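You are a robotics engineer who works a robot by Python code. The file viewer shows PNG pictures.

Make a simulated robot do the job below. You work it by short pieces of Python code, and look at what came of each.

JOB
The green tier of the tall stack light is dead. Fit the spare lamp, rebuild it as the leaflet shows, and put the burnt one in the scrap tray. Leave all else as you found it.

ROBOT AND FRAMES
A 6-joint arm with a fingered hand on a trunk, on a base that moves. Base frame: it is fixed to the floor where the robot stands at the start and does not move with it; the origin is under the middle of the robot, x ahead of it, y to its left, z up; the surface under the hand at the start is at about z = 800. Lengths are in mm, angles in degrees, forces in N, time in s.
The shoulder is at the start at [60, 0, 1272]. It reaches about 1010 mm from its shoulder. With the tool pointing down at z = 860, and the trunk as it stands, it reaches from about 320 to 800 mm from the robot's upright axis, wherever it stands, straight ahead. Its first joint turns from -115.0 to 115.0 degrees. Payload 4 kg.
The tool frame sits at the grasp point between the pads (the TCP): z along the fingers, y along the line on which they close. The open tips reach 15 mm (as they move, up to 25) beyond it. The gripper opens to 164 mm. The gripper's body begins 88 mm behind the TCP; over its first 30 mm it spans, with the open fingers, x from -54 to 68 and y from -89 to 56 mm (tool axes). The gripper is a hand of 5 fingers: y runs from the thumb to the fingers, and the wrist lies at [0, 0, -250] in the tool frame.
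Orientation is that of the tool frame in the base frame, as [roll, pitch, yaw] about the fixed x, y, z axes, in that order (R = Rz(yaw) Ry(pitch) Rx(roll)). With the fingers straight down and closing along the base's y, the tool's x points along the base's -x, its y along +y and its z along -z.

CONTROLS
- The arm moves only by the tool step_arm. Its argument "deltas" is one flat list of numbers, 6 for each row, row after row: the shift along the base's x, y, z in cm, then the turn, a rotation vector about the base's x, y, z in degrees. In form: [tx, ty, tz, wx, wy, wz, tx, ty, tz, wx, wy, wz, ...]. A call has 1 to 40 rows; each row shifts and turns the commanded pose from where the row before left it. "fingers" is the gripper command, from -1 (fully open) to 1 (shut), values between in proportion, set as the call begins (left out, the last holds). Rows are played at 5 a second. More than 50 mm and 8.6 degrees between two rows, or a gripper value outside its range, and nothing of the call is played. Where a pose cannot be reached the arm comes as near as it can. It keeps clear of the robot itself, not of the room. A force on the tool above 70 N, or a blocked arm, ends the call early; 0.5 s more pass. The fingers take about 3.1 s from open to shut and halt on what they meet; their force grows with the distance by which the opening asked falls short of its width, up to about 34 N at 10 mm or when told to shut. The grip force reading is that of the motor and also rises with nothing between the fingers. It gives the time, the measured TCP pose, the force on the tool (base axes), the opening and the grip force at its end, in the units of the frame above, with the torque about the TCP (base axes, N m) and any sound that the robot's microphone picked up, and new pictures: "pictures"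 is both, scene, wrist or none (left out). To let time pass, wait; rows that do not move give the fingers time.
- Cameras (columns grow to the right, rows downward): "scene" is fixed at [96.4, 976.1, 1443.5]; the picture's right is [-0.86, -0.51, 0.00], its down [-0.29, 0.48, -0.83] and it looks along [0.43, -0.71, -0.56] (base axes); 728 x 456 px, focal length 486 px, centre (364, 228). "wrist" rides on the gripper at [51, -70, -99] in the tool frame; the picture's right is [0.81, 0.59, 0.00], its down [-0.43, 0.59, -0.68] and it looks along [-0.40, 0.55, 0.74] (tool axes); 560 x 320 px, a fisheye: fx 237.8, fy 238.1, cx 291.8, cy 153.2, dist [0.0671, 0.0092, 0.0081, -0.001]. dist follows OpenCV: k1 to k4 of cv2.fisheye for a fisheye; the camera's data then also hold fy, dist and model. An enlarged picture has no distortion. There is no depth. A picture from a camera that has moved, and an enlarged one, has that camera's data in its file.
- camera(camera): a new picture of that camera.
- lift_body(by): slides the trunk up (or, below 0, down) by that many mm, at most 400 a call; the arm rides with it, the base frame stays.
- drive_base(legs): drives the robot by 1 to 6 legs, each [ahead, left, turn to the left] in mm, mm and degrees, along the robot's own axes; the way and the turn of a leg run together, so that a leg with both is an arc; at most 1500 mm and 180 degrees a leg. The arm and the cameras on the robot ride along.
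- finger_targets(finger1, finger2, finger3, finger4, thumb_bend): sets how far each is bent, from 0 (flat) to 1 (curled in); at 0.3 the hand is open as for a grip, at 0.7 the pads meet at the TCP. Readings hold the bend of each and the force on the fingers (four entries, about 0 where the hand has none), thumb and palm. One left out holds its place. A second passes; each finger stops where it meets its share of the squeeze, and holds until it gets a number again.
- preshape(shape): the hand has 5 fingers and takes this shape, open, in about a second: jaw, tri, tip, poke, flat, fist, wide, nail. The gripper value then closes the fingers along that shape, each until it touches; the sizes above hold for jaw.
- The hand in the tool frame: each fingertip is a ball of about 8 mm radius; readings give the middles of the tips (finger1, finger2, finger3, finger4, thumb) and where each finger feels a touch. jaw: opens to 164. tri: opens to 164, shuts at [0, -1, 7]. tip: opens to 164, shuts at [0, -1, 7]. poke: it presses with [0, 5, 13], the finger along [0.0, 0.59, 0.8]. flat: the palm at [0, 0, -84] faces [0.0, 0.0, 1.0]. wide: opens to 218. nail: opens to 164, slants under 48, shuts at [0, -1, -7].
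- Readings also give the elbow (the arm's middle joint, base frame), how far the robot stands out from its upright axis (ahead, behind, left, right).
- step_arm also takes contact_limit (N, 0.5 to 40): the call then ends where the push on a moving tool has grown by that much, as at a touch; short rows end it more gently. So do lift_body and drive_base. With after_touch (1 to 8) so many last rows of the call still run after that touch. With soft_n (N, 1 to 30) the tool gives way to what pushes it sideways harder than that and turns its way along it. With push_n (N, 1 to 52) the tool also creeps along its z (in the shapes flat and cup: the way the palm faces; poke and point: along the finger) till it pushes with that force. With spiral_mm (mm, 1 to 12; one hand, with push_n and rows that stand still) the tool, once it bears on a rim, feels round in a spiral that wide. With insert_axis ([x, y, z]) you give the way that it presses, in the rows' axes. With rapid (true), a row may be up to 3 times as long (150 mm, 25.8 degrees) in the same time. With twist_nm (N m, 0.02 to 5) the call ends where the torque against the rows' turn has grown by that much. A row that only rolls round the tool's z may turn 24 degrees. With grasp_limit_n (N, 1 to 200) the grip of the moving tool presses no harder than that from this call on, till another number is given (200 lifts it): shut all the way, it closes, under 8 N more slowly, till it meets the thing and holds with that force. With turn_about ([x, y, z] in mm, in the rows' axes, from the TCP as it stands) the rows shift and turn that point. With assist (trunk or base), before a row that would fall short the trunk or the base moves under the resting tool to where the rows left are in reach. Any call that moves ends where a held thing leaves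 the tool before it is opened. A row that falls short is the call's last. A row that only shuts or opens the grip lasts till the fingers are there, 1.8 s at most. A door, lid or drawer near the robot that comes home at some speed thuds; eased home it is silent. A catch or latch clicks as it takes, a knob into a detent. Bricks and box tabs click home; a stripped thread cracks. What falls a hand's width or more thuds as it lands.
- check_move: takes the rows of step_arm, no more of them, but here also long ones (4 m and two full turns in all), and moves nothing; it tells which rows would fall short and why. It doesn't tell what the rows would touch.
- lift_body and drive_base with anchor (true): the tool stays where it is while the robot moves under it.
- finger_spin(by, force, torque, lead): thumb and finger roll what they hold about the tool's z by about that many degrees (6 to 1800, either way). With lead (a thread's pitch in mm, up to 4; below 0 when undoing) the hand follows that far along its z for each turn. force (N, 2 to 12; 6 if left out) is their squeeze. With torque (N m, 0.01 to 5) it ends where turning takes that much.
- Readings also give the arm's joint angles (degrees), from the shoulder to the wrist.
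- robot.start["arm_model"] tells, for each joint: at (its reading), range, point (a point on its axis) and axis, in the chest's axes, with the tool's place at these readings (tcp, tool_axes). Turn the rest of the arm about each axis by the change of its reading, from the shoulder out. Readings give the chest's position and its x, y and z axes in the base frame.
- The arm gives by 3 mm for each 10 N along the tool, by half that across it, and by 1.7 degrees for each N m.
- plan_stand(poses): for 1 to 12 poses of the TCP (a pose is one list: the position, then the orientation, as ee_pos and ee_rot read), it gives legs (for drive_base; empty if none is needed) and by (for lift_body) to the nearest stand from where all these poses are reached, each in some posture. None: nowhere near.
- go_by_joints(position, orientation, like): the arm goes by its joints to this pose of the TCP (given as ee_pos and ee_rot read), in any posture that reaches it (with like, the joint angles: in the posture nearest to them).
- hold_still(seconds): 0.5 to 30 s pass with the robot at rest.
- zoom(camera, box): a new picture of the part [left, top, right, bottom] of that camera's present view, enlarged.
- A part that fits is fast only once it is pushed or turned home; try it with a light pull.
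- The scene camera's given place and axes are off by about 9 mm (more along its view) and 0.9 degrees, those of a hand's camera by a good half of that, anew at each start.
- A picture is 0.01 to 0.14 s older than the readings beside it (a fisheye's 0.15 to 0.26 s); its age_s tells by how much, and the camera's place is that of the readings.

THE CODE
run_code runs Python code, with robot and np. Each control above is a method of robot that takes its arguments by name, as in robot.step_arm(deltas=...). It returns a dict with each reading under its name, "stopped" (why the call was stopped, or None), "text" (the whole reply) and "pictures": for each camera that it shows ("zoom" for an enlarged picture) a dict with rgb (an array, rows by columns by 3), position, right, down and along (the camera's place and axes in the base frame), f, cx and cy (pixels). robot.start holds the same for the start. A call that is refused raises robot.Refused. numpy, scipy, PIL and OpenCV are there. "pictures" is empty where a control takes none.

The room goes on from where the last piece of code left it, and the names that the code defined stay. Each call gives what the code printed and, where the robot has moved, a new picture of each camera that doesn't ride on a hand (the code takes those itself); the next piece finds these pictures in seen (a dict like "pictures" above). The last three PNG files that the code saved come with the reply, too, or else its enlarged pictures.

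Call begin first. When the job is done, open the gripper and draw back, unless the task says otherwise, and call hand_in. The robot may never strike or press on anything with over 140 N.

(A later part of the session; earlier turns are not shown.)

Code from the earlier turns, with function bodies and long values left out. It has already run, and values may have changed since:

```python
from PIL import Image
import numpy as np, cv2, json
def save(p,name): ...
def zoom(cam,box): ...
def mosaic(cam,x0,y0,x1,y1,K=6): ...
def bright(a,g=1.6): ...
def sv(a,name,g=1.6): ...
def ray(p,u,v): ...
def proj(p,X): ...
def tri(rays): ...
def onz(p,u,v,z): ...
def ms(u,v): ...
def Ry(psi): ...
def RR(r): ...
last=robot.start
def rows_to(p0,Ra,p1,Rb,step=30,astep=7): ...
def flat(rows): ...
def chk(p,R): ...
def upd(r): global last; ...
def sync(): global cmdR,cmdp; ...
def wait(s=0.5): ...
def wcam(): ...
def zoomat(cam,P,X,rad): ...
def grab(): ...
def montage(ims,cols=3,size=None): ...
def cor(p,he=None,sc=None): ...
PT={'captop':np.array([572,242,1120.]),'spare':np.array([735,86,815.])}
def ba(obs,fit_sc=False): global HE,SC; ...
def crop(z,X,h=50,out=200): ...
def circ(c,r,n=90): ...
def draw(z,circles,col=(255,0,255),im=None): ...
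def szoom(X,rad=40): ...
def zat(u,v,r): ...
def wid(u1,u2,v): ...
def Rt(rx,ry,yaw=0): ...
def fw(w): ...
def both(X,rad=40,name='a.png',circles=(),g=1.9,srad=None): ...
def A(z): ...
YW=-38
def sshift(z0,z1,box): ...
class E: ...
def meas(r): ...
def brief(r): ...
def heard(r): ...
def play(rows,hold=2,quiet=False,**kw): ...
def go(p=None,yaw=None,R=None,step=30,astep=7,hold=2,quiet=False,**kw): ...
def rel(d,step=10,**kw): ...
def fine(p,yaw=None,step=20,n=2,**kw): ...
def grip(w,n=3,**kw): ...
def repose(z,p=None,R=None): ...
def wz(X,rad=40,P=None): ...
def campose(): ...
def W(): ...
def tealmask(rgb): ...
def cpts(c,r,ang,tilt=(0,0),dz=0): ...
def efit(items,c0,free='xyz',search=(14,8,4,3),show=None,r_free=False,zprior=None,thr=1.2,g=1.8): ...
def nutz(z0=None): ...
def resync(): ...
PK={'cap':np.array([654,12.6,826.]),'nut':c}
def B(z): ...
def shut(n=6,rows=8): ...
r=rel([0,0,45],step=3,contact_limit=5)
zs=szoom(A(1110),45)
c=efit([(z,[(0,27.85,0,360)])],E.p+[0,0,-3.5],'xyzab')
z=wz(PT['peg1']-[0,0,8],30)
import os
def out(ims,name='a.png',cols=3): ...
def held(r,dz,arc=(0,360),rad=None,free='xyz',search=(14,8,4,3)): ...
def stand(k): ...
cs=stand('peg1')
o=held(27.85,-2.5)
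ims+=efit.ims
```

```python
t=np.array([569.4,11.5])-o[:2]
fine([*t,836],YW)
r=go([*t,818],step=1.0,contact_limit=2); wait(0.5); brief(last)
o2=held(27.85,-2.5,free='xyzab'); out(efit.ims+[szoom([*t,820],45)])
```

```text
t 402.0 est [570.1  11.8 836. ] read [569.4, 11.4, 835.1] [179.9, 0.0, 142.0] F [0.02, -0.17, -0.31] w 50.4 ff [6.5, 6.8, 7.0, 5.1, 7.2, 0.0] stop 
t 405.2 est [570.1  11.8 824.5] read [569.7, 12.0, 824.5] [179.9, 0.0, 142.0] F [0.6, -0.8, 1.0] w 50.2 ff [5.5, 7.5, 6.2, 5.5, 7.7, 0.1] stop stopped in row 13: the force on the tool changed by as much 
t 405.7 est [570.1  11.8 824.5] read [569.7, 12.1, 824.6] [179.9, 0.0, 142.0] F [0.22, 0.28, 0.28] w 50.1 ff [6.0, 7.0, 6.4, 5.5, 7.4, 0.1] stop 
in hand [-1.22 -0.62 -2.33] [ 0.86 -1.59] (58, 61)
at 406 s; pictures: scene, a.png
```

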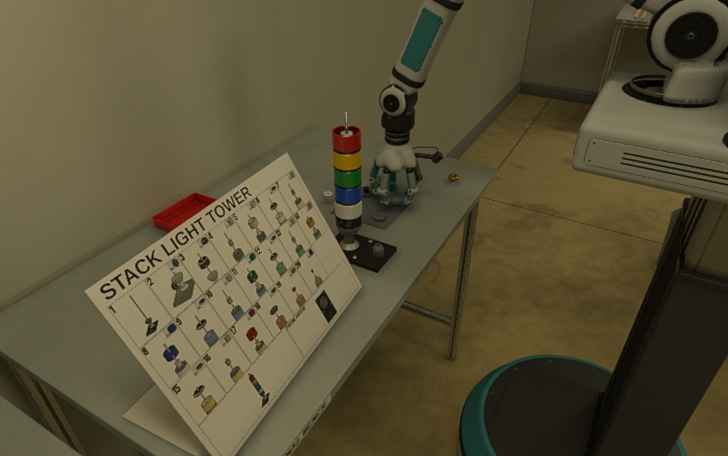

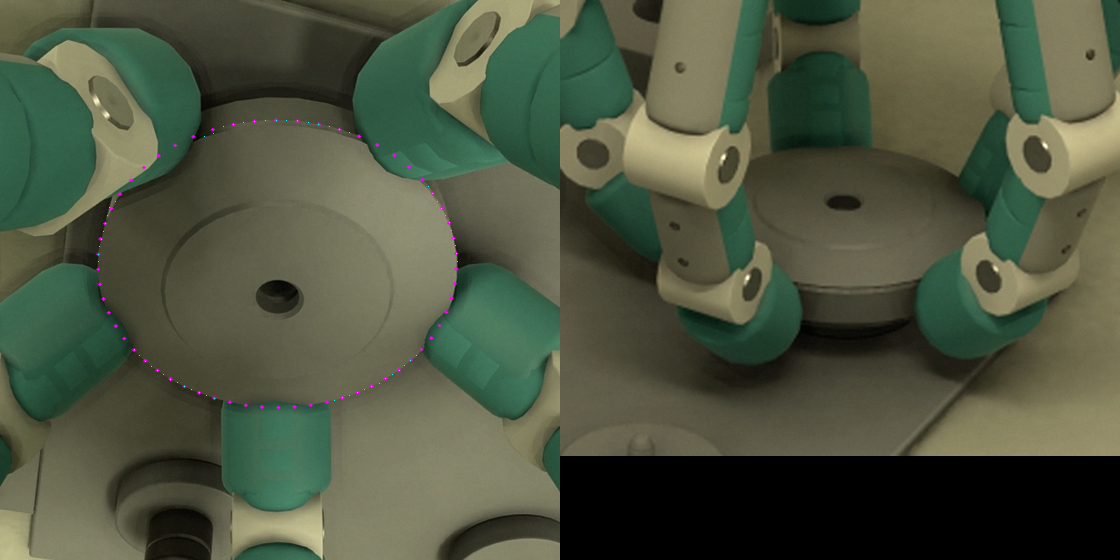

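```python
grip(60,3); grip(74,3)
rel([0,0,30],step=6)
z=wz([569.4,11.5,822],42); c=efit([(z,[(0,27.85,0,360)])],[569.4,11.5,822],'xyz'); print('cover parked',c,efit.info); PK['cover']=c; ims=efit.ims
go([569,20,1165],YW,step=40); go(B(1165),YW); fine(B(1110),YW)
z=wz(B(1078),42); zs=szoom(B(1065),34)
c=efit([(z,[(0,28,90,270)])],B(1080),'xyz'); print('lens',c,efit.info); ims+=efit.ims
c=efit([(z,[(0,25.5,0,360)])],B(1080),'xyr',); print('lens inner',c,efit.info); ims+=efit.ims
out(ims)
```

```text
t 410.2 est [570.1  11.5 855. ] read [569.7, 11.2, 854.0] [179.9, 0.0, 142.0] F [0.46, -0.05, -0.3] w 72.3 ff [0.1, 0.1, 0.0, 0.0, 0.1, 0.1] stop 
cover parked [569.38  10.94 823.42] (109, 117)
t 412.3 est [ 569.    20.4 1164.4] read [569.1, 20.9, 1163.8] [179.9, 0.0, 142.0] F [-0.32, 0.06, 0.73] w 72.4 ff [0.0, 0.0, 0.0, 0.2, 0.0, 0.0] stop 
t 414.5 est [ 566.6  235.7 1164.8] read [567.2, 235.4, 1164.5] [179.9, 0.0, 142.0] F [-0.31, 0.46, 0.09] w 72.4 ff [0.0, 0.0, 0.0, 0.0, 0.0, 0.1] stop 
t 416.9 est [ 566.1  236.  1110. ] read [565.5, 235.8, 1109.5] [179.9, 0.0, 142.0] F [0.2, -0.36, 0.09] w 72.4 ff [0.0, 0.0, 0.0, 0.0, 0.0, 0.0] stop 
lens [ 566.39  236.49 1078.74] (55, 60)
lens inner [ 567.15  236.37 1080.      0.      0.      0.87] (61, 119)
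at 417 s; pictures: scene, a.png
```

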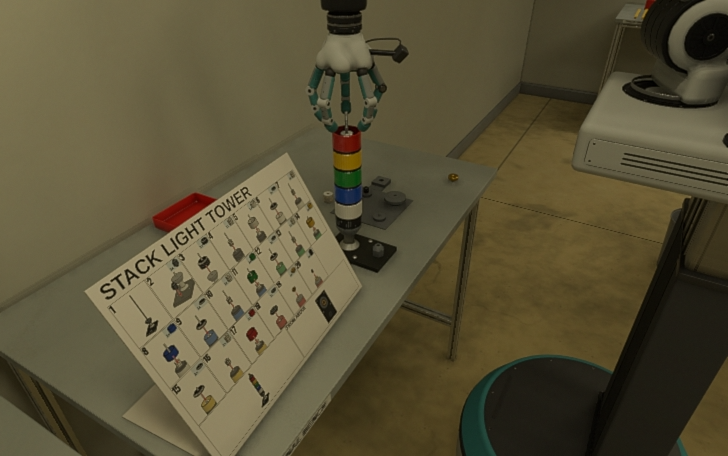

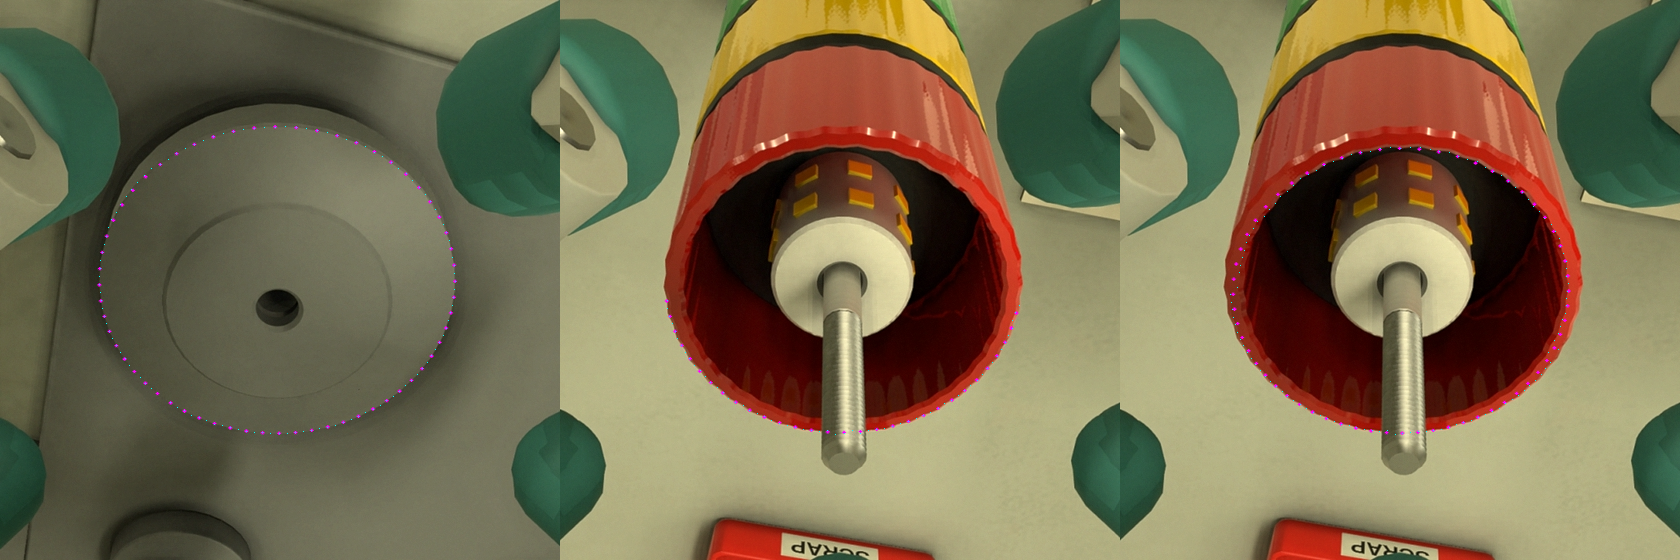

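```python
AX=np.array([566.2,236.2])
go(B(1076),YW,step=5,contact_limit=3); fine(B(1076),YW,n=1)
shut(6)
r=rel([0,0,10],step=1.5,contact_limit=6)
zs=szoom(B(1058),34); ims=[zs]
if not r['stopped']:
    r=rel([0,0,30],step=4,contact_limit=4); ims.append(szoom(B(1065),34))
    r=rel([0,0,50],step=5,contact_limit=4)
    o=held(28.3,4.5,arc=(70,290)); ims+=efit.ims
out(ims)
```

```text
t 418.9 est [ 566.3  236.2 1075.8] read [566.7, 236.2, 1075.2] [179.9, 0.0, 142.0] F [0.2, -0.22, 0.04] w 72.4 ff [0.0, 0.0, 0.0, 0.1, 0.1, 0.1] stop 
t 419.8 est [ 566.2  236.3 1075.8] read [566.0, 236.6, 1074.7] [179.9, 0.0, 142.0] F [-0.13, -0.01, -0.13] w 72.4 ff [0.1, 0.1, 0.1, 0.0, 0.1, 0.0] stop 
w 48.7 ff [5.6, 6.4, 6.6, 5.0, 7.1, 0.0] F [-0.12, 0.0, 0.19] ['touch: [[25.7, -6.9, 7.3], [17.7, 22.1, 7.4], [-16.0, 22.8, 7.1], [-26.1, -8.6, 5.9], [1.1, -27.5, 7.1]]'] [[31.2, -9.7, 7.5], [20.6, 27.2, 7.2], [-19.8, 28.1, 6.6], [-32.3, -10.2, 7.5], [-0.2, -33.2, 6.9]]
t 424.2 est [ 566.1  236.3 1085.7] read [565.6, 236.6, 1085.2] [179.9, 0.0, 142.0] F [0.01, -0.22, -0.09] w 48.7 ff [6.1, 6.8, 6.2, 4.7, 7.1, 0.0] stop 
t 426.4 est [ 566.2  236.3 1115.9] read [566.8, 236.1, 1117.0] [179.9, 0.0, 142.0] F [0.12, 0.04, -0.11] w 49.2 ff [5.6, 6.5, 6.3, 5.0, 6.8, 0.1] stop 
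t 429.0 est [ 566.4  236.2 1165.7] read [567.6, 235.9, 1164.9] [179.9, 0.0, 142.0] F [-0.16, -0.36, -0.21] w 49.0 ff [6.2, 6.4, 7.3, 4.0, 7.2, 0.0] stop 
in hand [1.13 0.56 2.79] [] (37, 38)
at 429 s; pictures: scene, a.png
```

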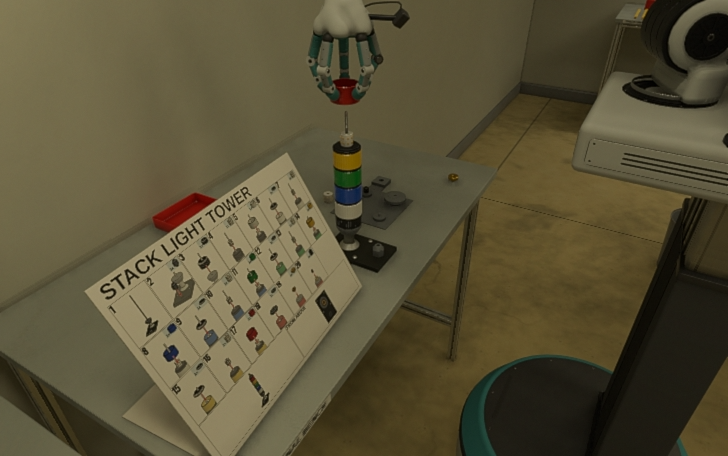

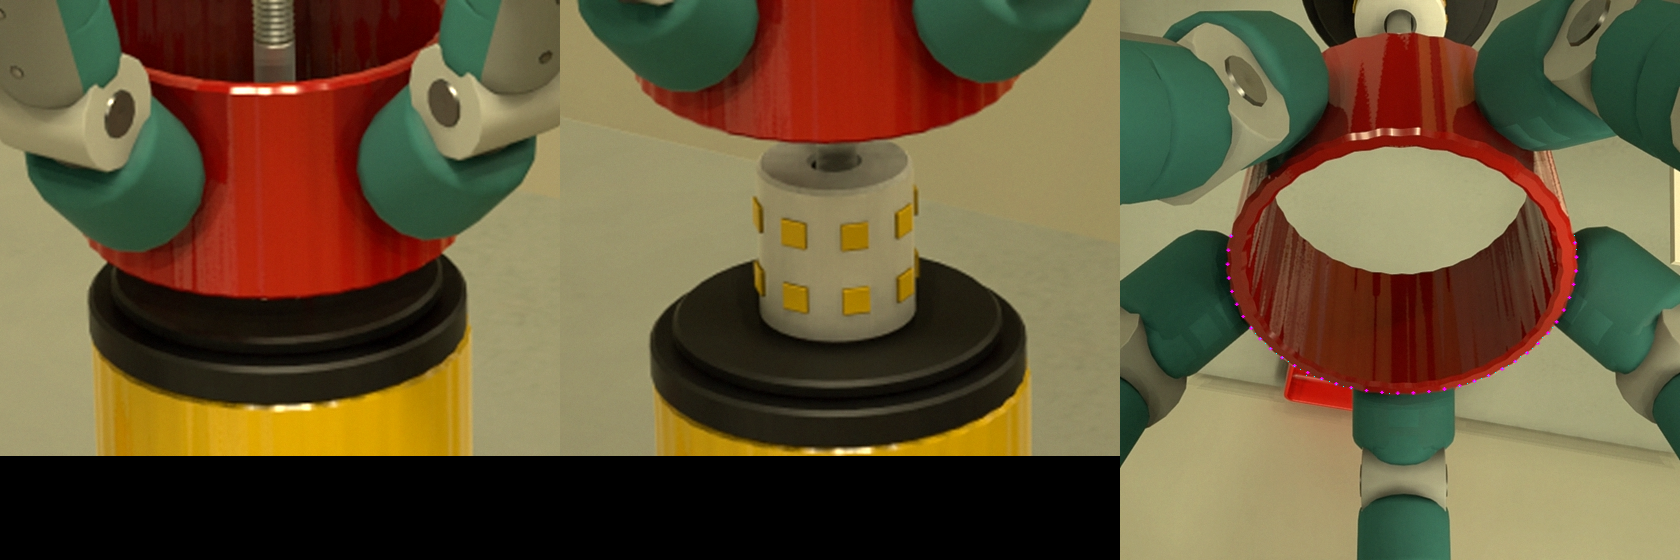

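```python
zs=szoom(B(1058),30)
im=draw(zs,[(A(1048.5),28),(A(1043),28),(A(1051.5),24.5),(A(1051.5),11.5),(A(1075.5),11.5)],im=bright(zs['rgb'],2.4)); Image.fromarray(im).save('b.png')
def setdown(xy,zexp,w1,w2,up=30,above=10,past=5):
    fine([*xy,zexp+above],YW,n=1)
    r=go([*xy,zexp-past],step=1.0,contact_limit=1.5,quiet=True); wait(0.4)
    print('touch at',E.p[2],'expected',zexp)
    if not r['stopped'] or abs(E.p[2]-zexp)>3.5: print('UNEXPECTED'); return False
    grip(w1,3); grip(w2,3); rel([0,0,up],step=6,quiet=True); return True
go([500,0,1165],YW,quiet=True); go([485,-80,880],YW,quiet=True)
if setdown([485,-80],828.7,60,74,up=35):
    z=wz([485,-80,830],42); c=efit([(z,[(0,28.2,70,290)])],[485,-80,832],'xyz'); print('red parked',c,efit.info); PK['red']=c; out(efit.ims)
```

```text
t 435.8 est [485.1 -79.4 838.4] read [485.2, -78.3, 837.9] [179.9, 0.0, 142.0] F [0.28, 0.08, -0.28] w 49.0 ff [5.9, 6.5, 6.7, 4.5, 7.0, 0.0] stop 
t 438.9 est [485.  -79.8 827.7] read [484.0, -80.3, 827.7] [179.9, 0.0, 142.0] F [0.4, 0.4, -0.3] w 48.9 ff [6.3, 6.6, 7.1, 4.8, 7.3, 0.0] stop stopped in row 13: the force on the tool changed by as much 
Traceback (most recent call last):
  File "code42", line 11, in <module>
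    if setdown([485,-80],828.7,60,74,up=35):
       ~~~~~~~^^^^^^^^^^^^^^^^^^^^^^^^^^^^^
  File "code42", line 6, in setdown
    r=go([*xy,zexp-past],step=1.0,contact_limit=1.5,quiet=True); wait(0.4)
                                                                 ~~~~^^^^^
  File "code6", line 21, in wait
    def wait(s=0.5): return upd(robot.hold_still(seconds=s))
                                ~~~~~~~~~~~~~~~~^^^^^^^^^^^
Refused: 0.4 is not a number from 0.5 to 30
at 439 s; pictures: scene, b.png
```

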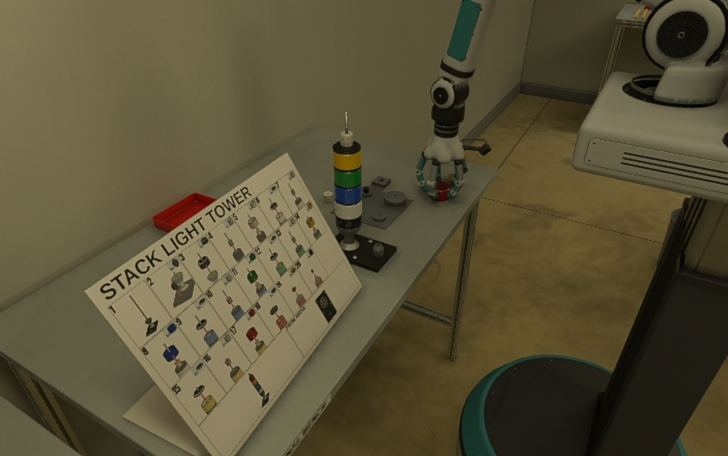

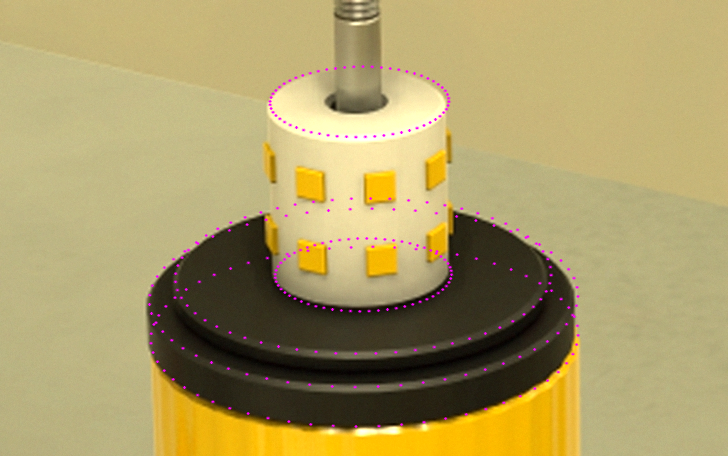

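```python
def setdown(xy,zexp,w1,w2,up=30,above=10,past=5):
    fine([*xy,zexp+above],YW,n=1,quiet=True) if False else go([*xy,zexp+above],YW,step=15,hold=3,quiet=True)
    r=go([*xy,zexp-past],step=1.0,contact_limit=1.5,quiet=True); wait(0.5)
    print('touch at',round(E.p[2],1),'expected',zexp)
    if not r['stopped'] or abs(E.p[2]-zexp)>3.5: print('UNEXPECTED'); return False
    grip(w1,3); grip(w2,3); rel([0,0,up],step=6,quiet=True); return True
grip(60,3); grip(74,3); rel([0,0,35],step=6,quiet=True)
z=wz([485,-80,830],42); c=efit([(z,[(0,28.2,70,290)])],[485,-80,831],'xyz'); print('red parked',c,efit.info); PK['red']=c; ims=efit.ims
go([500,-20,1165],YW,step=40,quiet=True); grip(44,3); go(B(1165),YW,quiet=True); fine(B(1135),YW)
go(B(1100),YW,step=6,contact_limit=3)
z=wz(B(1075),30); c=efit([(z,[(0,11.3,0,360)])],B(1074.5),'xyz'); print('lamp',c,efit.info); ims+=efit.ims
go(B(1073),YW,step=5,contact_limit=3); fine(B(1073),YW,n=1)
shut(5)
ims.append(szoom(B(1065),34)); out(ims)
```

```text
red parked [486.07 -79.6  830.83] (73, 74)
t 452.2 est [ 566.2  236.2 1135. ] read [565.8, 237.8, 1134.1] [179.9, 0.0, 142.0] F [0.17, 0.07, 0.14] w 45.1 ff [0.0, 0.0, 0.0, 0.1, 0.0, 0.1] stop 
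t 454.1 est [ 566.7  236.4 1099.8] read [567.9, 237.1, 1099.2] [179.9, 0.0, 142.0] F [0.42, -0.11, -0.12] w 45.1 ff [0.1, 0.0, 0.0, 0.0, 0.0, 0.0] stop 
lamp [ 564.34  235.74 1076.67] (100, 115)
t 455.9 est [ 566.2  236.  1073. ] read [566.0, 235.1, 1072.9] [179.9, 0.0, 142.0] F [0.11, -0.19, -0.11] w 45.1 ff [0.0, 0.1, 0.0, 0.0, 0.0, 0.0] stop 
t 456.8 est [ 566.1  236.1 1072.9] read [565.8, 235.8, 1072.0] [179.9, 0.0, 142.0] F [0.12, -0.16, 0.16] w 45.1 ff [0.0, 0.0, 0.0, 0.0, 0.1, 0.0] stop 
w 18.4 ff [3.0, 4.4, 3.9, 3.4, 2.9, 0.1] F [0.56, 0.43, 0.21] ['touch: [[10.4, -3.0, 7.7], [7.3, 8.4, 6.6], [-6.9, 8.2, 7.2], [-9.6, -2.2, 6.9], [-0.3, -12.0, 5.9]]'] [[16.4, -5.4, 6.6], [10.6, 13.3, 6.8], [-9.6, 12.8, 7.3], [-17.0, -4.8, 7.0], [0.1, -18.5, 5.9]]
at 460 s; pictures: scene, a.png
```

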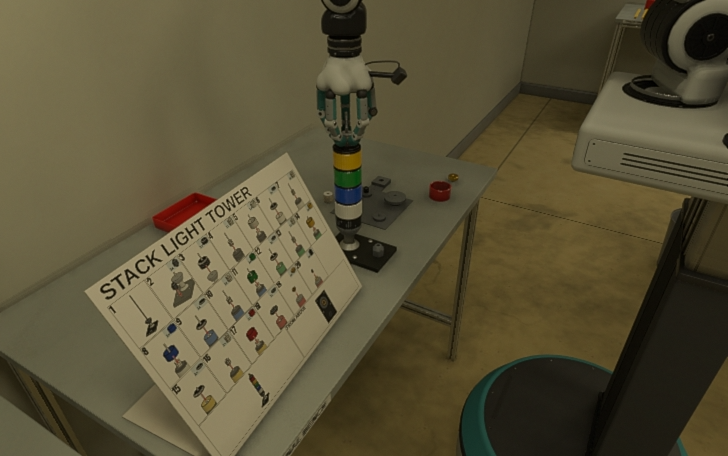

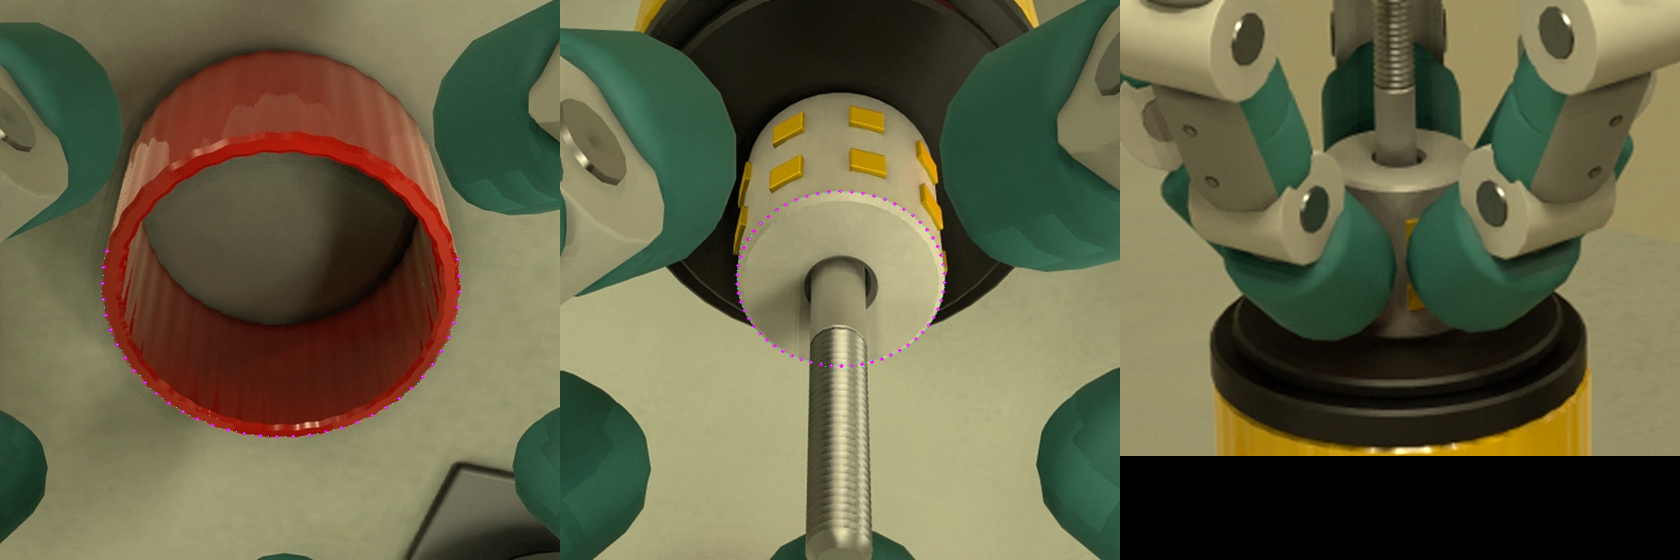

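```python
r=rel([0,0,10],step=1.5,contact_limit=5); assert not r['stopped']
r=rel([0,0,36],step=4,contact_limit=4); assert not r['stopped']
o=held(11.5,1.5,rad=24); ims=efit.ims+[szoom(B(1115),30)]
r=rel([0,0,40],step=4,contact_limit=4); assert not r['stopped']
o=held(11.5,1.5,rad=24); ims+=efit.ims
go([480,15,1160],YW,quiet=True); go([475,15,880],YW,quiet=True)
if setdown([475,15],821.5,30,44,up=30):
    z=wz([475,15,822],28); c=efit([(z,[(0,11.5,0,360)])],[475,15,823],'xyz'); print('lampR parked',c,efit.info); PK['lampR']=c; ims+=efit.ims
out(ims,cols=2)
```

```text
t 462.3 est [ 566.1  236.1 1082.9] read [566.1, 236.8, 1083.1] [179.9, 0.0, 142.0] F [1.8, 1.39, -1.24] w 17.9 ff [3.7, 5.6, 5.4, 5.3, 4.0, 0.0] stop 
t 464.7 est [ 566.2  236.2 1118.9] read [566.6, 236.7, 1119.3] [179.9, 0.0, 142.0] F [1.5, 1.46, -0.72] w 18.3 ff [3.6, 5.7, 5.6, 5.1, 4.1, 0.1] stop 
in hand [-0.8  -0.66  1.89] [] (64, 66)
t 467.3 est [ 566.1  236.  1159.1] read [566.0, 236.2, 1159.7] [179.9, 0.0, 142.0] F [0.14, 0.21, -0.54] w 18.3 ff [4.2, 5.2, 5.4, 5.3, 4.8, 0.0] stop 
in hand [-1.18 -0.91  2.2 ] [] (59, 60)
t 477.0 est [475.   15.1 820.8] read [475.3, 15.7, 820.8] [179.9, 0.0, 142.0] F [0.3, 0.0, 0.1] w 18.3 ff [3.8, 5.5, 5.7, 5.7, 5.3, 0.0] stop stopped in row 12: the force on the tool changed by as much 
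touch at 820.8 expected 821.5
lampR parked [474.68  14.18 823.51] (112, 118)
at 482 s; pictures: scene, a.png
```

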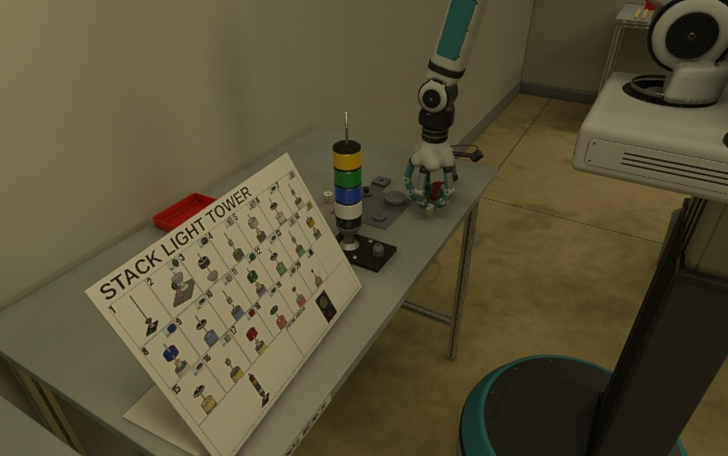

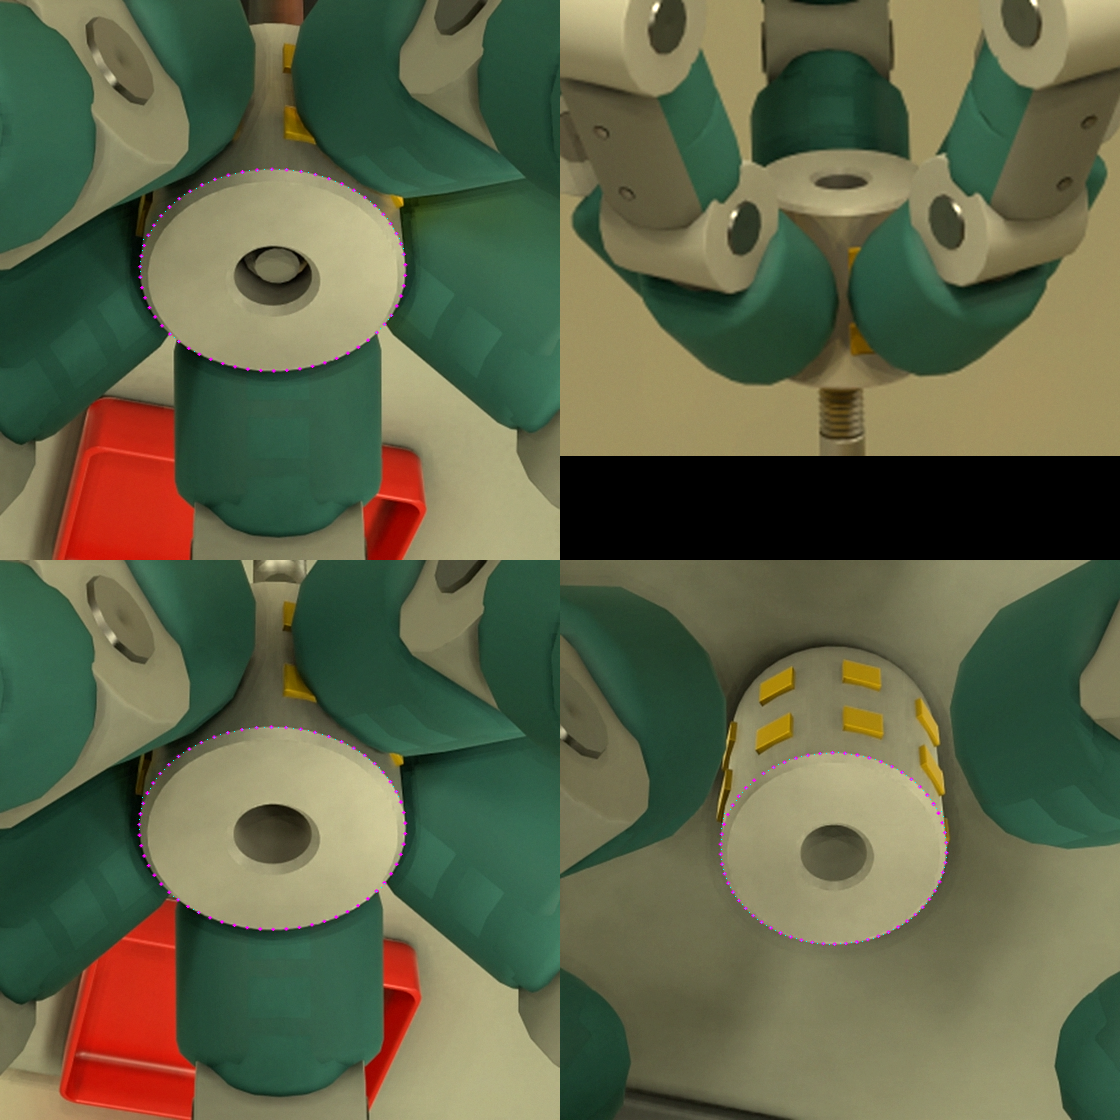

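```python
go([490,30,1165],YW,step=40,quiet=True); grip(72,3); go(B(1165),YW,quiet=True); fine(B(1135),YW)
go(B(1080),YW,step=8,contact_limit=3)
z=wz(B(1048),42); c=efit([(z,[(0,28,60,300)])],B(1047.5),'xyz'); print('div',c,efit.info); ims=efit.ims
go(B(1054),YW,step=5,contact_limit=3); W(); fine(B(1054),YW,n=1)
shut(3.5,rows=9)
ims.append(szoom(B(1045),34))
r=rel([0,0,8],step=1.5,contact_limit=5)
ims.append(szoom(B(1045),34)); out(ims)
```

```text
t 489.6 est [ 566.2  236.2 1135. ] read [567.8, 237.3, 1135.2] [179.9, 0.0, 142.0] F [0.09, -0.07, 0.03] w 71.8 ff [0.0, 0.0, 0.0, 0.0, 0.0, 0.0] stop 
t 492.4 est [ 566.1  236.1 1079.9] read [565.7, 235.8, 1079.7] [179.9, 0.0, 142.0] F [0.21, 0.27, 0.04] w 71.8 ff [0.0, 0.0, 0.0, 0.0, 0.0, 0.0] stop 
div [ 566.23  236.14 1047.45] (76, 76)
t 494.2 est [ 566.2  236.4 1054. ] read [566.1, 237.5, 1053.9] [179.9, 0.0, 142.0] F [0.0, 0.4, -0.23] w 71.8 ff [0.0, 0.0, 0.0, 0.1, 0.1, 0.0] stop 
t 495.1 est [ 566.2  236.2 1054. ] read [566.2, 237.5, 1054.0] [179.9, 0.0, 142.0] F [-0.25, -0.17, -0.21] w 71.8 ff [0.0, 0.0, 0.0, 0.0, 0.1, 0.0] stop 
w 49.8 ff [3.0, 3.3, 3.3, 2.5, 4.3, 0.0] F [-0.59, -0.05, 0.18] ['touch: [[25.6, -7.5, 5.9], [16.6, 22.3, 7.2], [-15.7, 21.8, 7.0], [-26.3, -9.9, 6.6], [-0.4, -27.4, 6.7]]'] [[31.0, -10.3, 5.8], [20.1, 26.9, 6.9], [-20.4, 26.5, 7.5], [-33.3, -11.3, 6.7], [0.1, -33.5, 6.7]]
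t 499.9 est [ 566.2  236.4 1062. ] read [565.8, 237.6, 1061.6] [179.9, 0.0, 142.0] F [0.02, -0.18, -0.23] w 49.8 ff [2.7, 3.4, 3.4, 2.6, 4.5, 0.0] stop
at 500 s; pictures: scene, a.png
```

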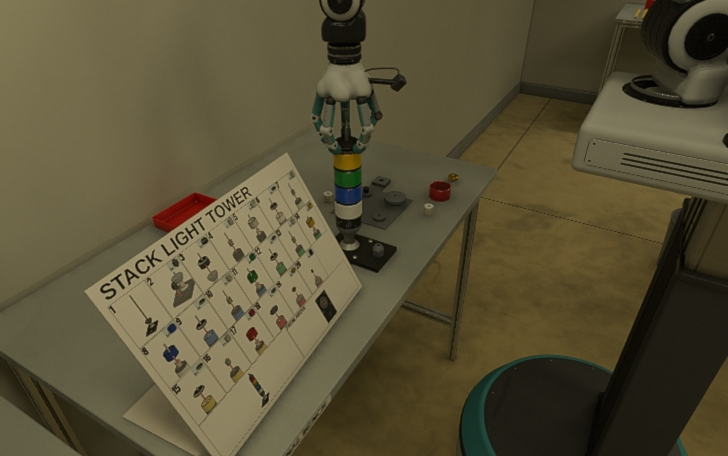

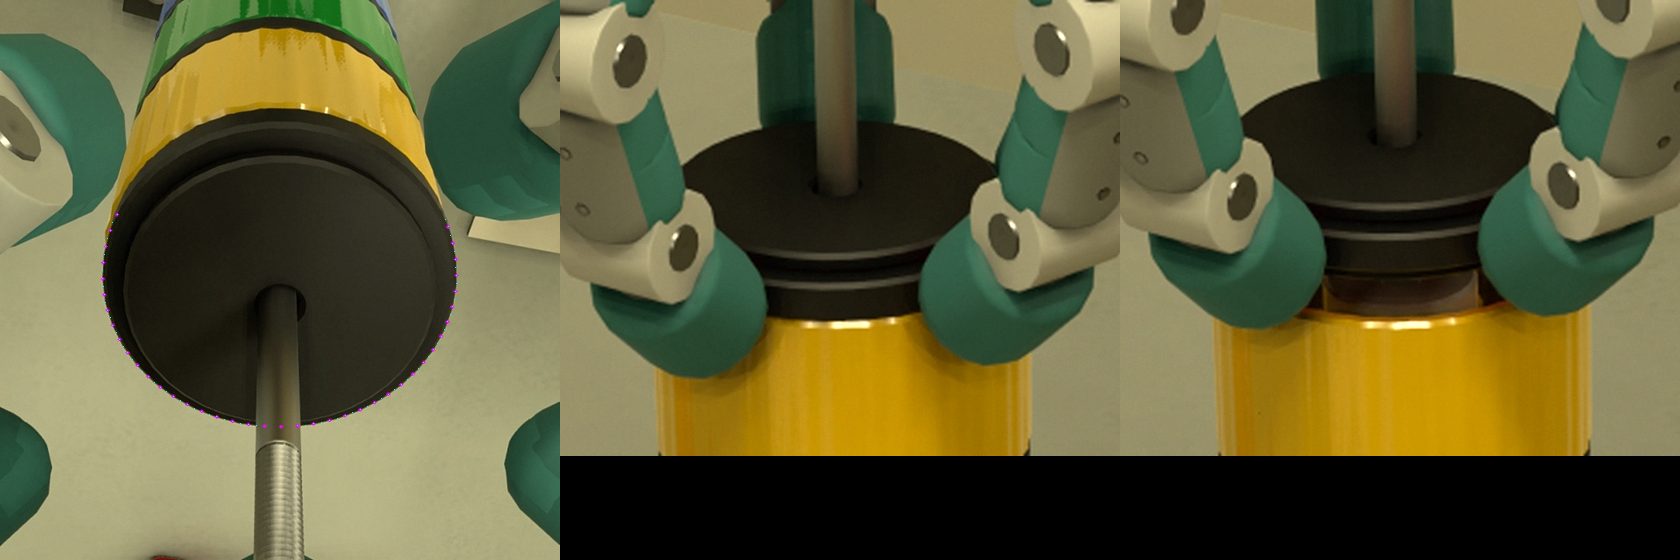

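```python
zp=szoom(B(1140),60)
im=draw(zp,[(E.p+[0,0,84],5),(E.p+[0,0,88],56),(E.p+[0,0,118],56)],im=bright(zp['rgb'],2)); Image.fromarray(im).save('b.png')
r=rel([0,0,85],step=4,contact_limit=4); assert not r['stopped']
o=held(28,-6.3,arc=(40,320)); ims=efit.ims
go([585,105,1150],YW,quiet=True); go([591,103,895],YW,hold=3,quiet=True)
cs=stand('peg2'); ims+=efit.ims
o=held(28,-6.3,arc=(40,320)); ims+=efit.ims
out(ims)
```

```text
t 504.9 est [ 566.1  236.5 1147.1] read [566.0, 236.9, 1147.8] [179.9, 0.0, 142.0] F [0.04, 0.12, -0.4] w 49.8 ff [2.4, 3.4, 3.3, 2.3, 4.6, 0.0] stop 
in hand [-0.25 -0.54 -6.49] [] (57, 57)
stand peg2 [567.97  96.2  809.38] (103, 120)
in hand [-0.31 -0.66 -6.6 ] [] (50, 54)
at 509 s; pictures: scene, b.png, a.png
```

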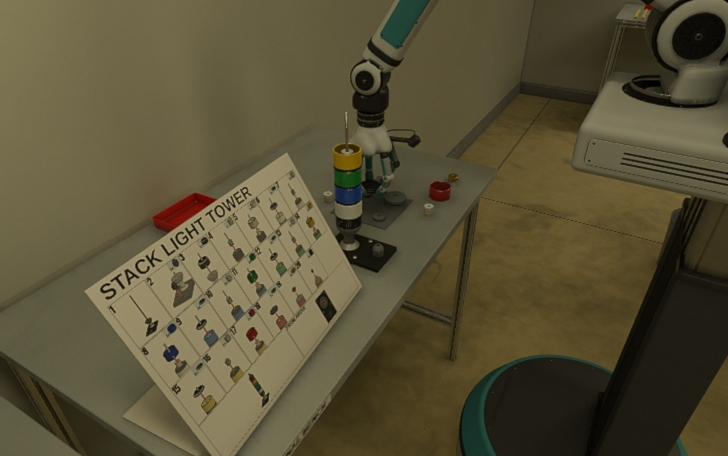

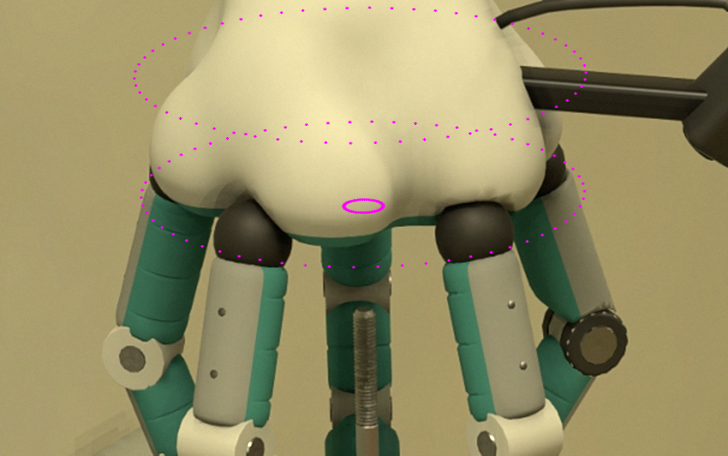

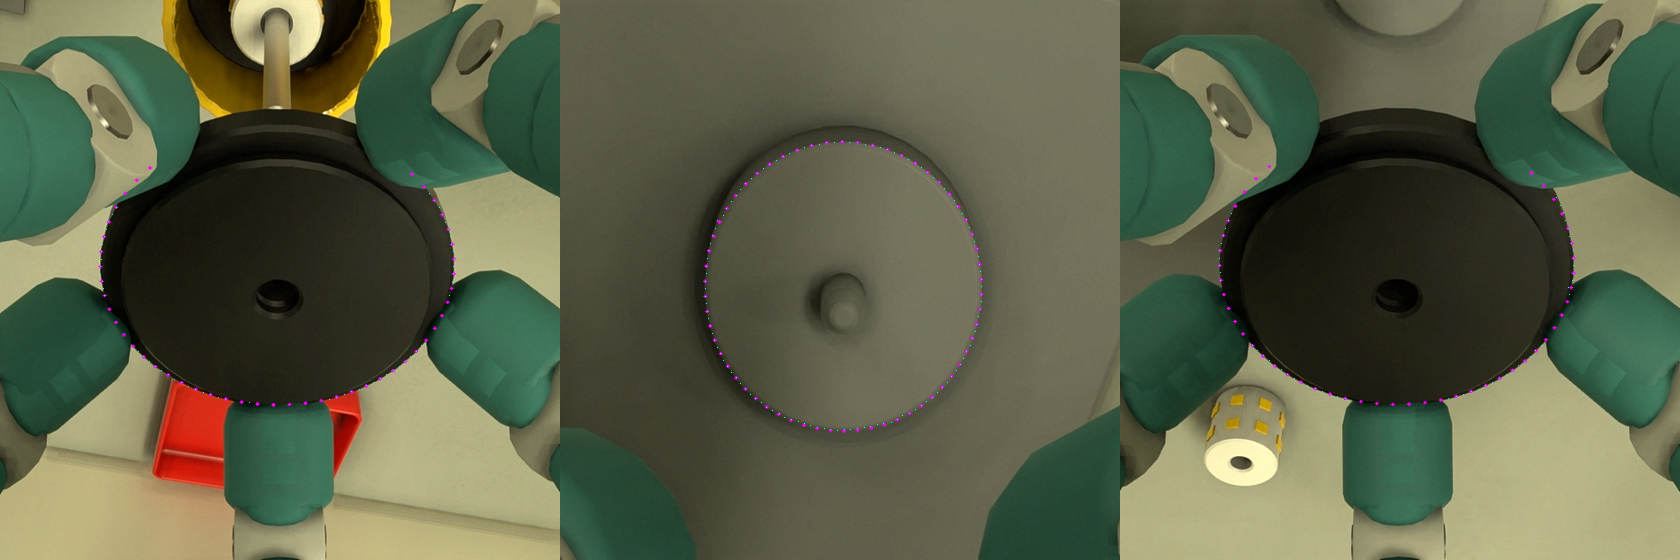

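```python
t=np.array([568.0,96.1])-o[:2]
go([*t,840],YW,step=15,hold=3,quiet=True); W()
ok=setdown(t,823.7,60,72,up=30,above=12)
assert ok
z=wz([568,96,817],42); c=efit([(z,[(0,28,60,300)])],[568,96,817.2],'xyz'); print('div15 parked',c,efit.info); PK['div15']=c; ims=efit.ims
go([568,96,1165],YW,step=40,quiet=True); go(B(1165),YW,quiet=True); fine(B(1135),YW)
go(B(1070),YW,step=8,contact_limit=3)
z=wz(B(1040),42); c=efit([(z,[(0,28.2,70,290)])],B(1041),'xyz'); print('yellow',c,efit.info); ims+=efit.ims
go(B(1042),YW,step=3,contact_limit=2); W(); 
zp=szoom(B(1120),30); ims.append(zp)
out(ims)
```

```text
t 515.2 est [568.3  96.7 824. ] read [567.5, 99.6, 824.0] [179.9, 0.0, 142.0] F [0.0, -1.5, 0.9] w 50.1 ff [2.5, 3.3, 3.1, 2.8, 4.3, 0.0] stop stopped in row 14: the force on the tool changed by as much 
touch at 824.0 expected 823.7
div15 parked [568.95  96.27 818.27] (76, 80)
t 526.0 est [ 566.2  236.2 1135. ] read [566.7, 237.3, 1134.8] [179.9, 0.0, 142.0] F [0.34, -0.13, -0.06] w 72.1 ff [0.0, 0.0, 0.0, 0.0, 0.0, 0.1] stop 
t 529.2 est [ 566.   236.4 1069.8] read [565.3, 237.0, 1069.2] [179.9, 0.0, 142.0] F [-0.1, 0.08, 0.1] w 72.1 ff [0.0, 0.1, 0.1, 0.0, 0.0, 0.0] stop 
yellow [ 566.5   235.76 1040.97] (70, 70)
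t 531.8 est [ 566.   236.2 1042. ] read [565.2, 236.4, 1042.2] [179.9, 0.0, 142.0] F [-0.07, -0.26, 0.0] w 72.1 ff [0.0, 0.0, 0.1, 0.1, 0.0, 0.1] stop
at 532 s; pictures: scene, a.png
```

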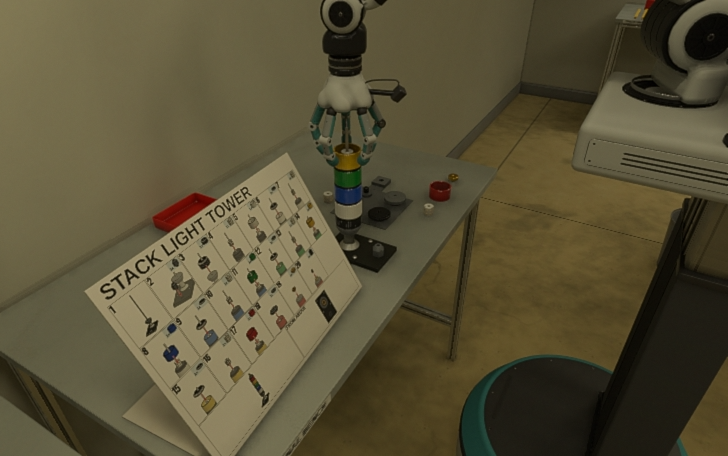

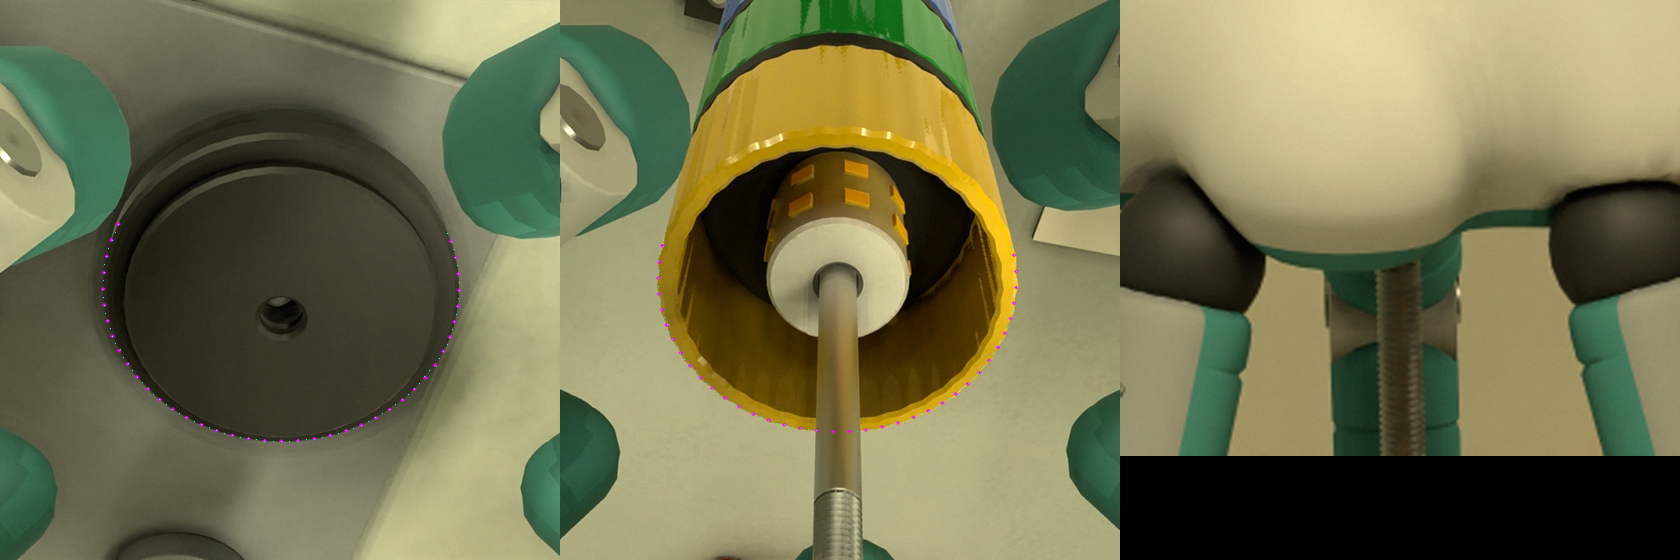

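```python
shut(5,rows=9)
r=rel([0,0,10],step=1.5,contact_limit=5); assert not r['stopped']
ims=[szoom(B(1020),34)]
r=rel([0,0,115],step=5,contact_limit=4); assert not r['stopped']
o=held(28.2,-1,arc=(70,290)); ims+=efit.ims
go([575,0,1165],YW,quiet=True); go([575,-125,890],YW,quiet=True)
if setdown([575,-125],831.7,60,74,up=35):
    z=wz([575,-125,830],42); c=efit([(z,[(0,28.2,70,290)])],[575,-125,831],'xyz'); print('yellow parked',c,efit.info); PK['yellow']=c; ims+=efit.ims
out(ims)
```

```text
w 50.6 ff [4.8, 4.9, 4.5, 5.2, 4.4, 0.0] F [0.1, -0.11, 0.1] ['touch: [[27.0, -9.1, 5.6], [17.0, 22.2, 7.0], [-14.7, 21.6, 7.0], [-26.5, -8.4, 6.5], [1.4, -27.6, 6.6]]'] [[32.6, -11.3, 6.2], [19.4, 27.5, 7.8], [-18.8, 27.3, 7.0], [-31.9, -10.2, 6.7], [-0.8, -33.4, 7.1]]
t 536.8 est [ 565.9  236.4 1052. ] read [566.4, 236.9, 1051.8] [179.9, 0.0, 142.0] F [-0.02, -0.16, 0.14] w 50.6 ff [4.8, 5.0, 4.5, 5.2, 4.4, 0.0] stop 
t 542.0 est [ 566.   236.4 1166.7] read [566.6, 236.8, 1165.8] [179.9, 0.0, 142.0] F [-0.16, 0.34, 0.1] w 50.6 ff [4.8, 5.2, 4.7, 5.1, 4.3, 0.0] stop 
in hand [-0.46 -0.41 -0.68] [] (40, 40)
t 551.8 est [ 575.1 -125.   830.7] read [573.8, -125.6, 830.7] [180.0, -0.1, 142.0] F [-0.8, 0.6, 0.2] w 51.1 ff [5.2, 5.3, 4.9, 4.8, 4.7, 0.1] stop stopped in row 14: the force on the tool changed by as much 
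touch at 830.7 expected 831.7
yellow parked [ 574.05 -126.13  830.71] (74, 74)
at 557 s; pictures: scene, a.png
```

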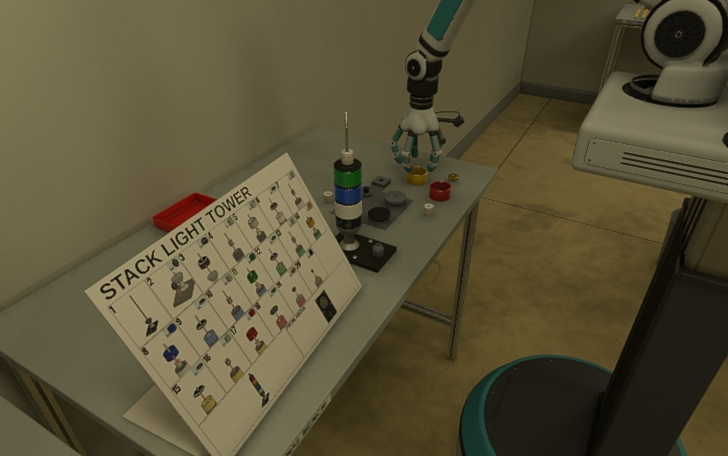

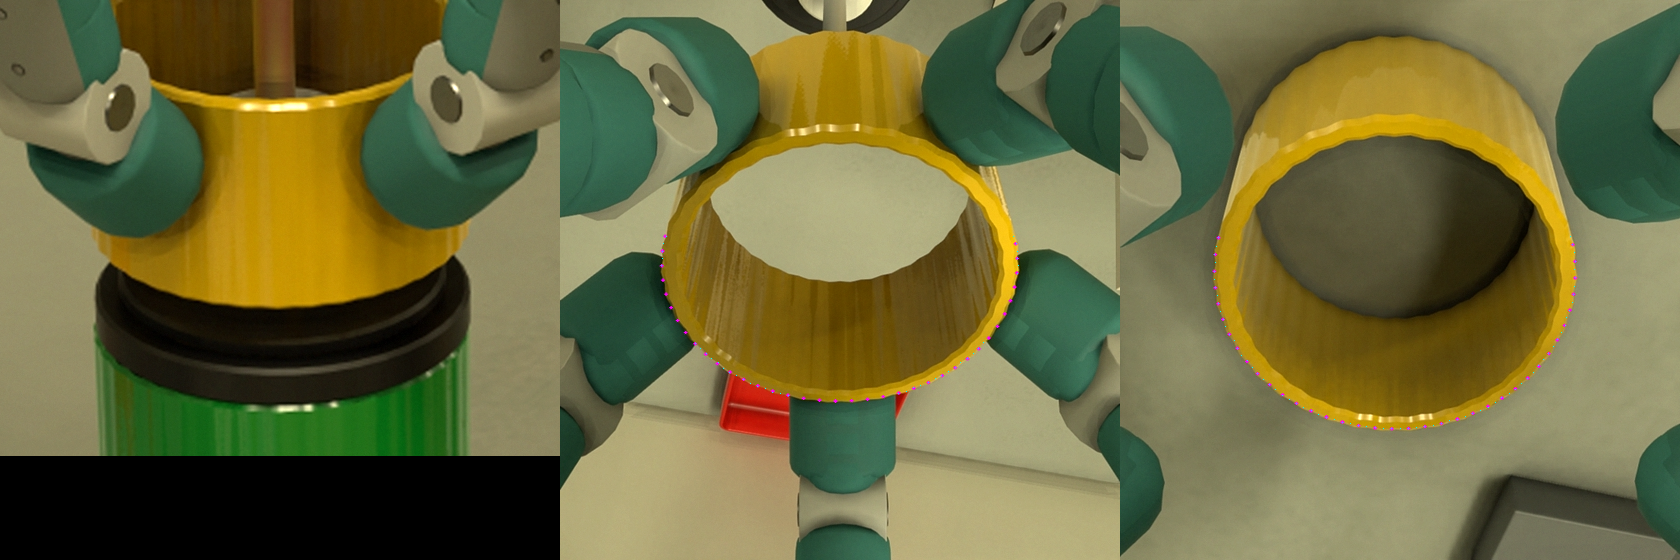

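```python
go([575,-60,1165],YW,step=40,quiet=True); grip(44,3); go(B(1165),YW,quiet=True); fine(B(1135),YW)
go(B(1065),YW,step=8,contact_limit=3)
z=wz(B(1037),30); c=efit([(z,[(0,11.5,0,360)])],B(1036.5),'xyz'); print('lamp',c,efit.info); ims=efit.ims
AX=np.array([566.0,235.9])
go(B(1043),YW,step=4,contact_limit=2); W(); r=go(B(1037.5),YW,step=1,contact_limit=1.5)
assert not r['stopped']
shut(5)
ims.append(szoom(B(1028),34))
r=rel([0,0,10],step=1.5,contact_limit=5); assert not r['stopped']
o=held(11.5,-0.5,rad=24); ims+=efit.ims
out(ims)
```

```text
t 565.2 est [ 566.2  236.2 1135. ] read [567.0, 235.6, 1135.7] [-180.0, 0.2, 142.0] F [-0.15, 0.13, 0.17] w 43.4 ff [0.1, 0.1, 0.1, 0.0, 0.0, 0.0] stop 
t 568.7 est [ 565.8  236.6 1065.1] read [564.7, 237.6, 1065.3] [-180.0, 0.2, 142.0] F [-0.23, -0.12, -0.37] w 43.4 ff [0.0, 0.1, 0.0, 0.0, 0.0, 0.0] stop 
lamp [ 564.66  235.69 1037.16] (97, 109)
t 570.5 est [ 565.9  235.8 1042.8] read [565.7, 235.4, 1041.9] [-180.0, 0.2, 142.0] F [0.13, 0.29, 0.05] w 43.4 ff [0.1, 0.1, 0.1, 0.0, 0.1, 0.0] stop 
t 572.3 est [ 565.9  235.9 1037.4] read [565.4, 236.2, 1036.8] [-180.0, 0.2, 142.0] F [0.11, -0.29, -0.31] w 43.4 ff [0.0, 0.1, 0.1, 0.1, 0.0, 0.0] stop 
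w 15.0 ff [4.7, 4.8, 3.9, 5.5, 6.5, 0.0] F [-0.74, -0.72, 0.05] ['touch: [[8.8, -2.0, 7.0], [6.0, 11.1, 6.4], [-6.3, 8.4, 6.3], [-11.0, -2.0, 6.9], [0.7, -9.2, 8.0]]'] [[15.9, -5.3, 6.7], [10.8, 14.1, 7.3], [-11.0, 14.2, 5.6], [-16.4, -4.8, 6.5], [0.5, -15.9, 6.6]]
t 576.9 est [ 565.9  235.9 1047.4] read [565.8, 236.1, 1044.4] [-180.0, 0.2, 142.0] F [-0.81, -2.57, -0.62] w 14.9 ff [4.7, 4.8, 3.9, 5.6, 6.4, 0.0] stop 
in hand [0.2  0.3  0.19] [] (49, 55)
at 577 s; pictures: scene, a.png
```

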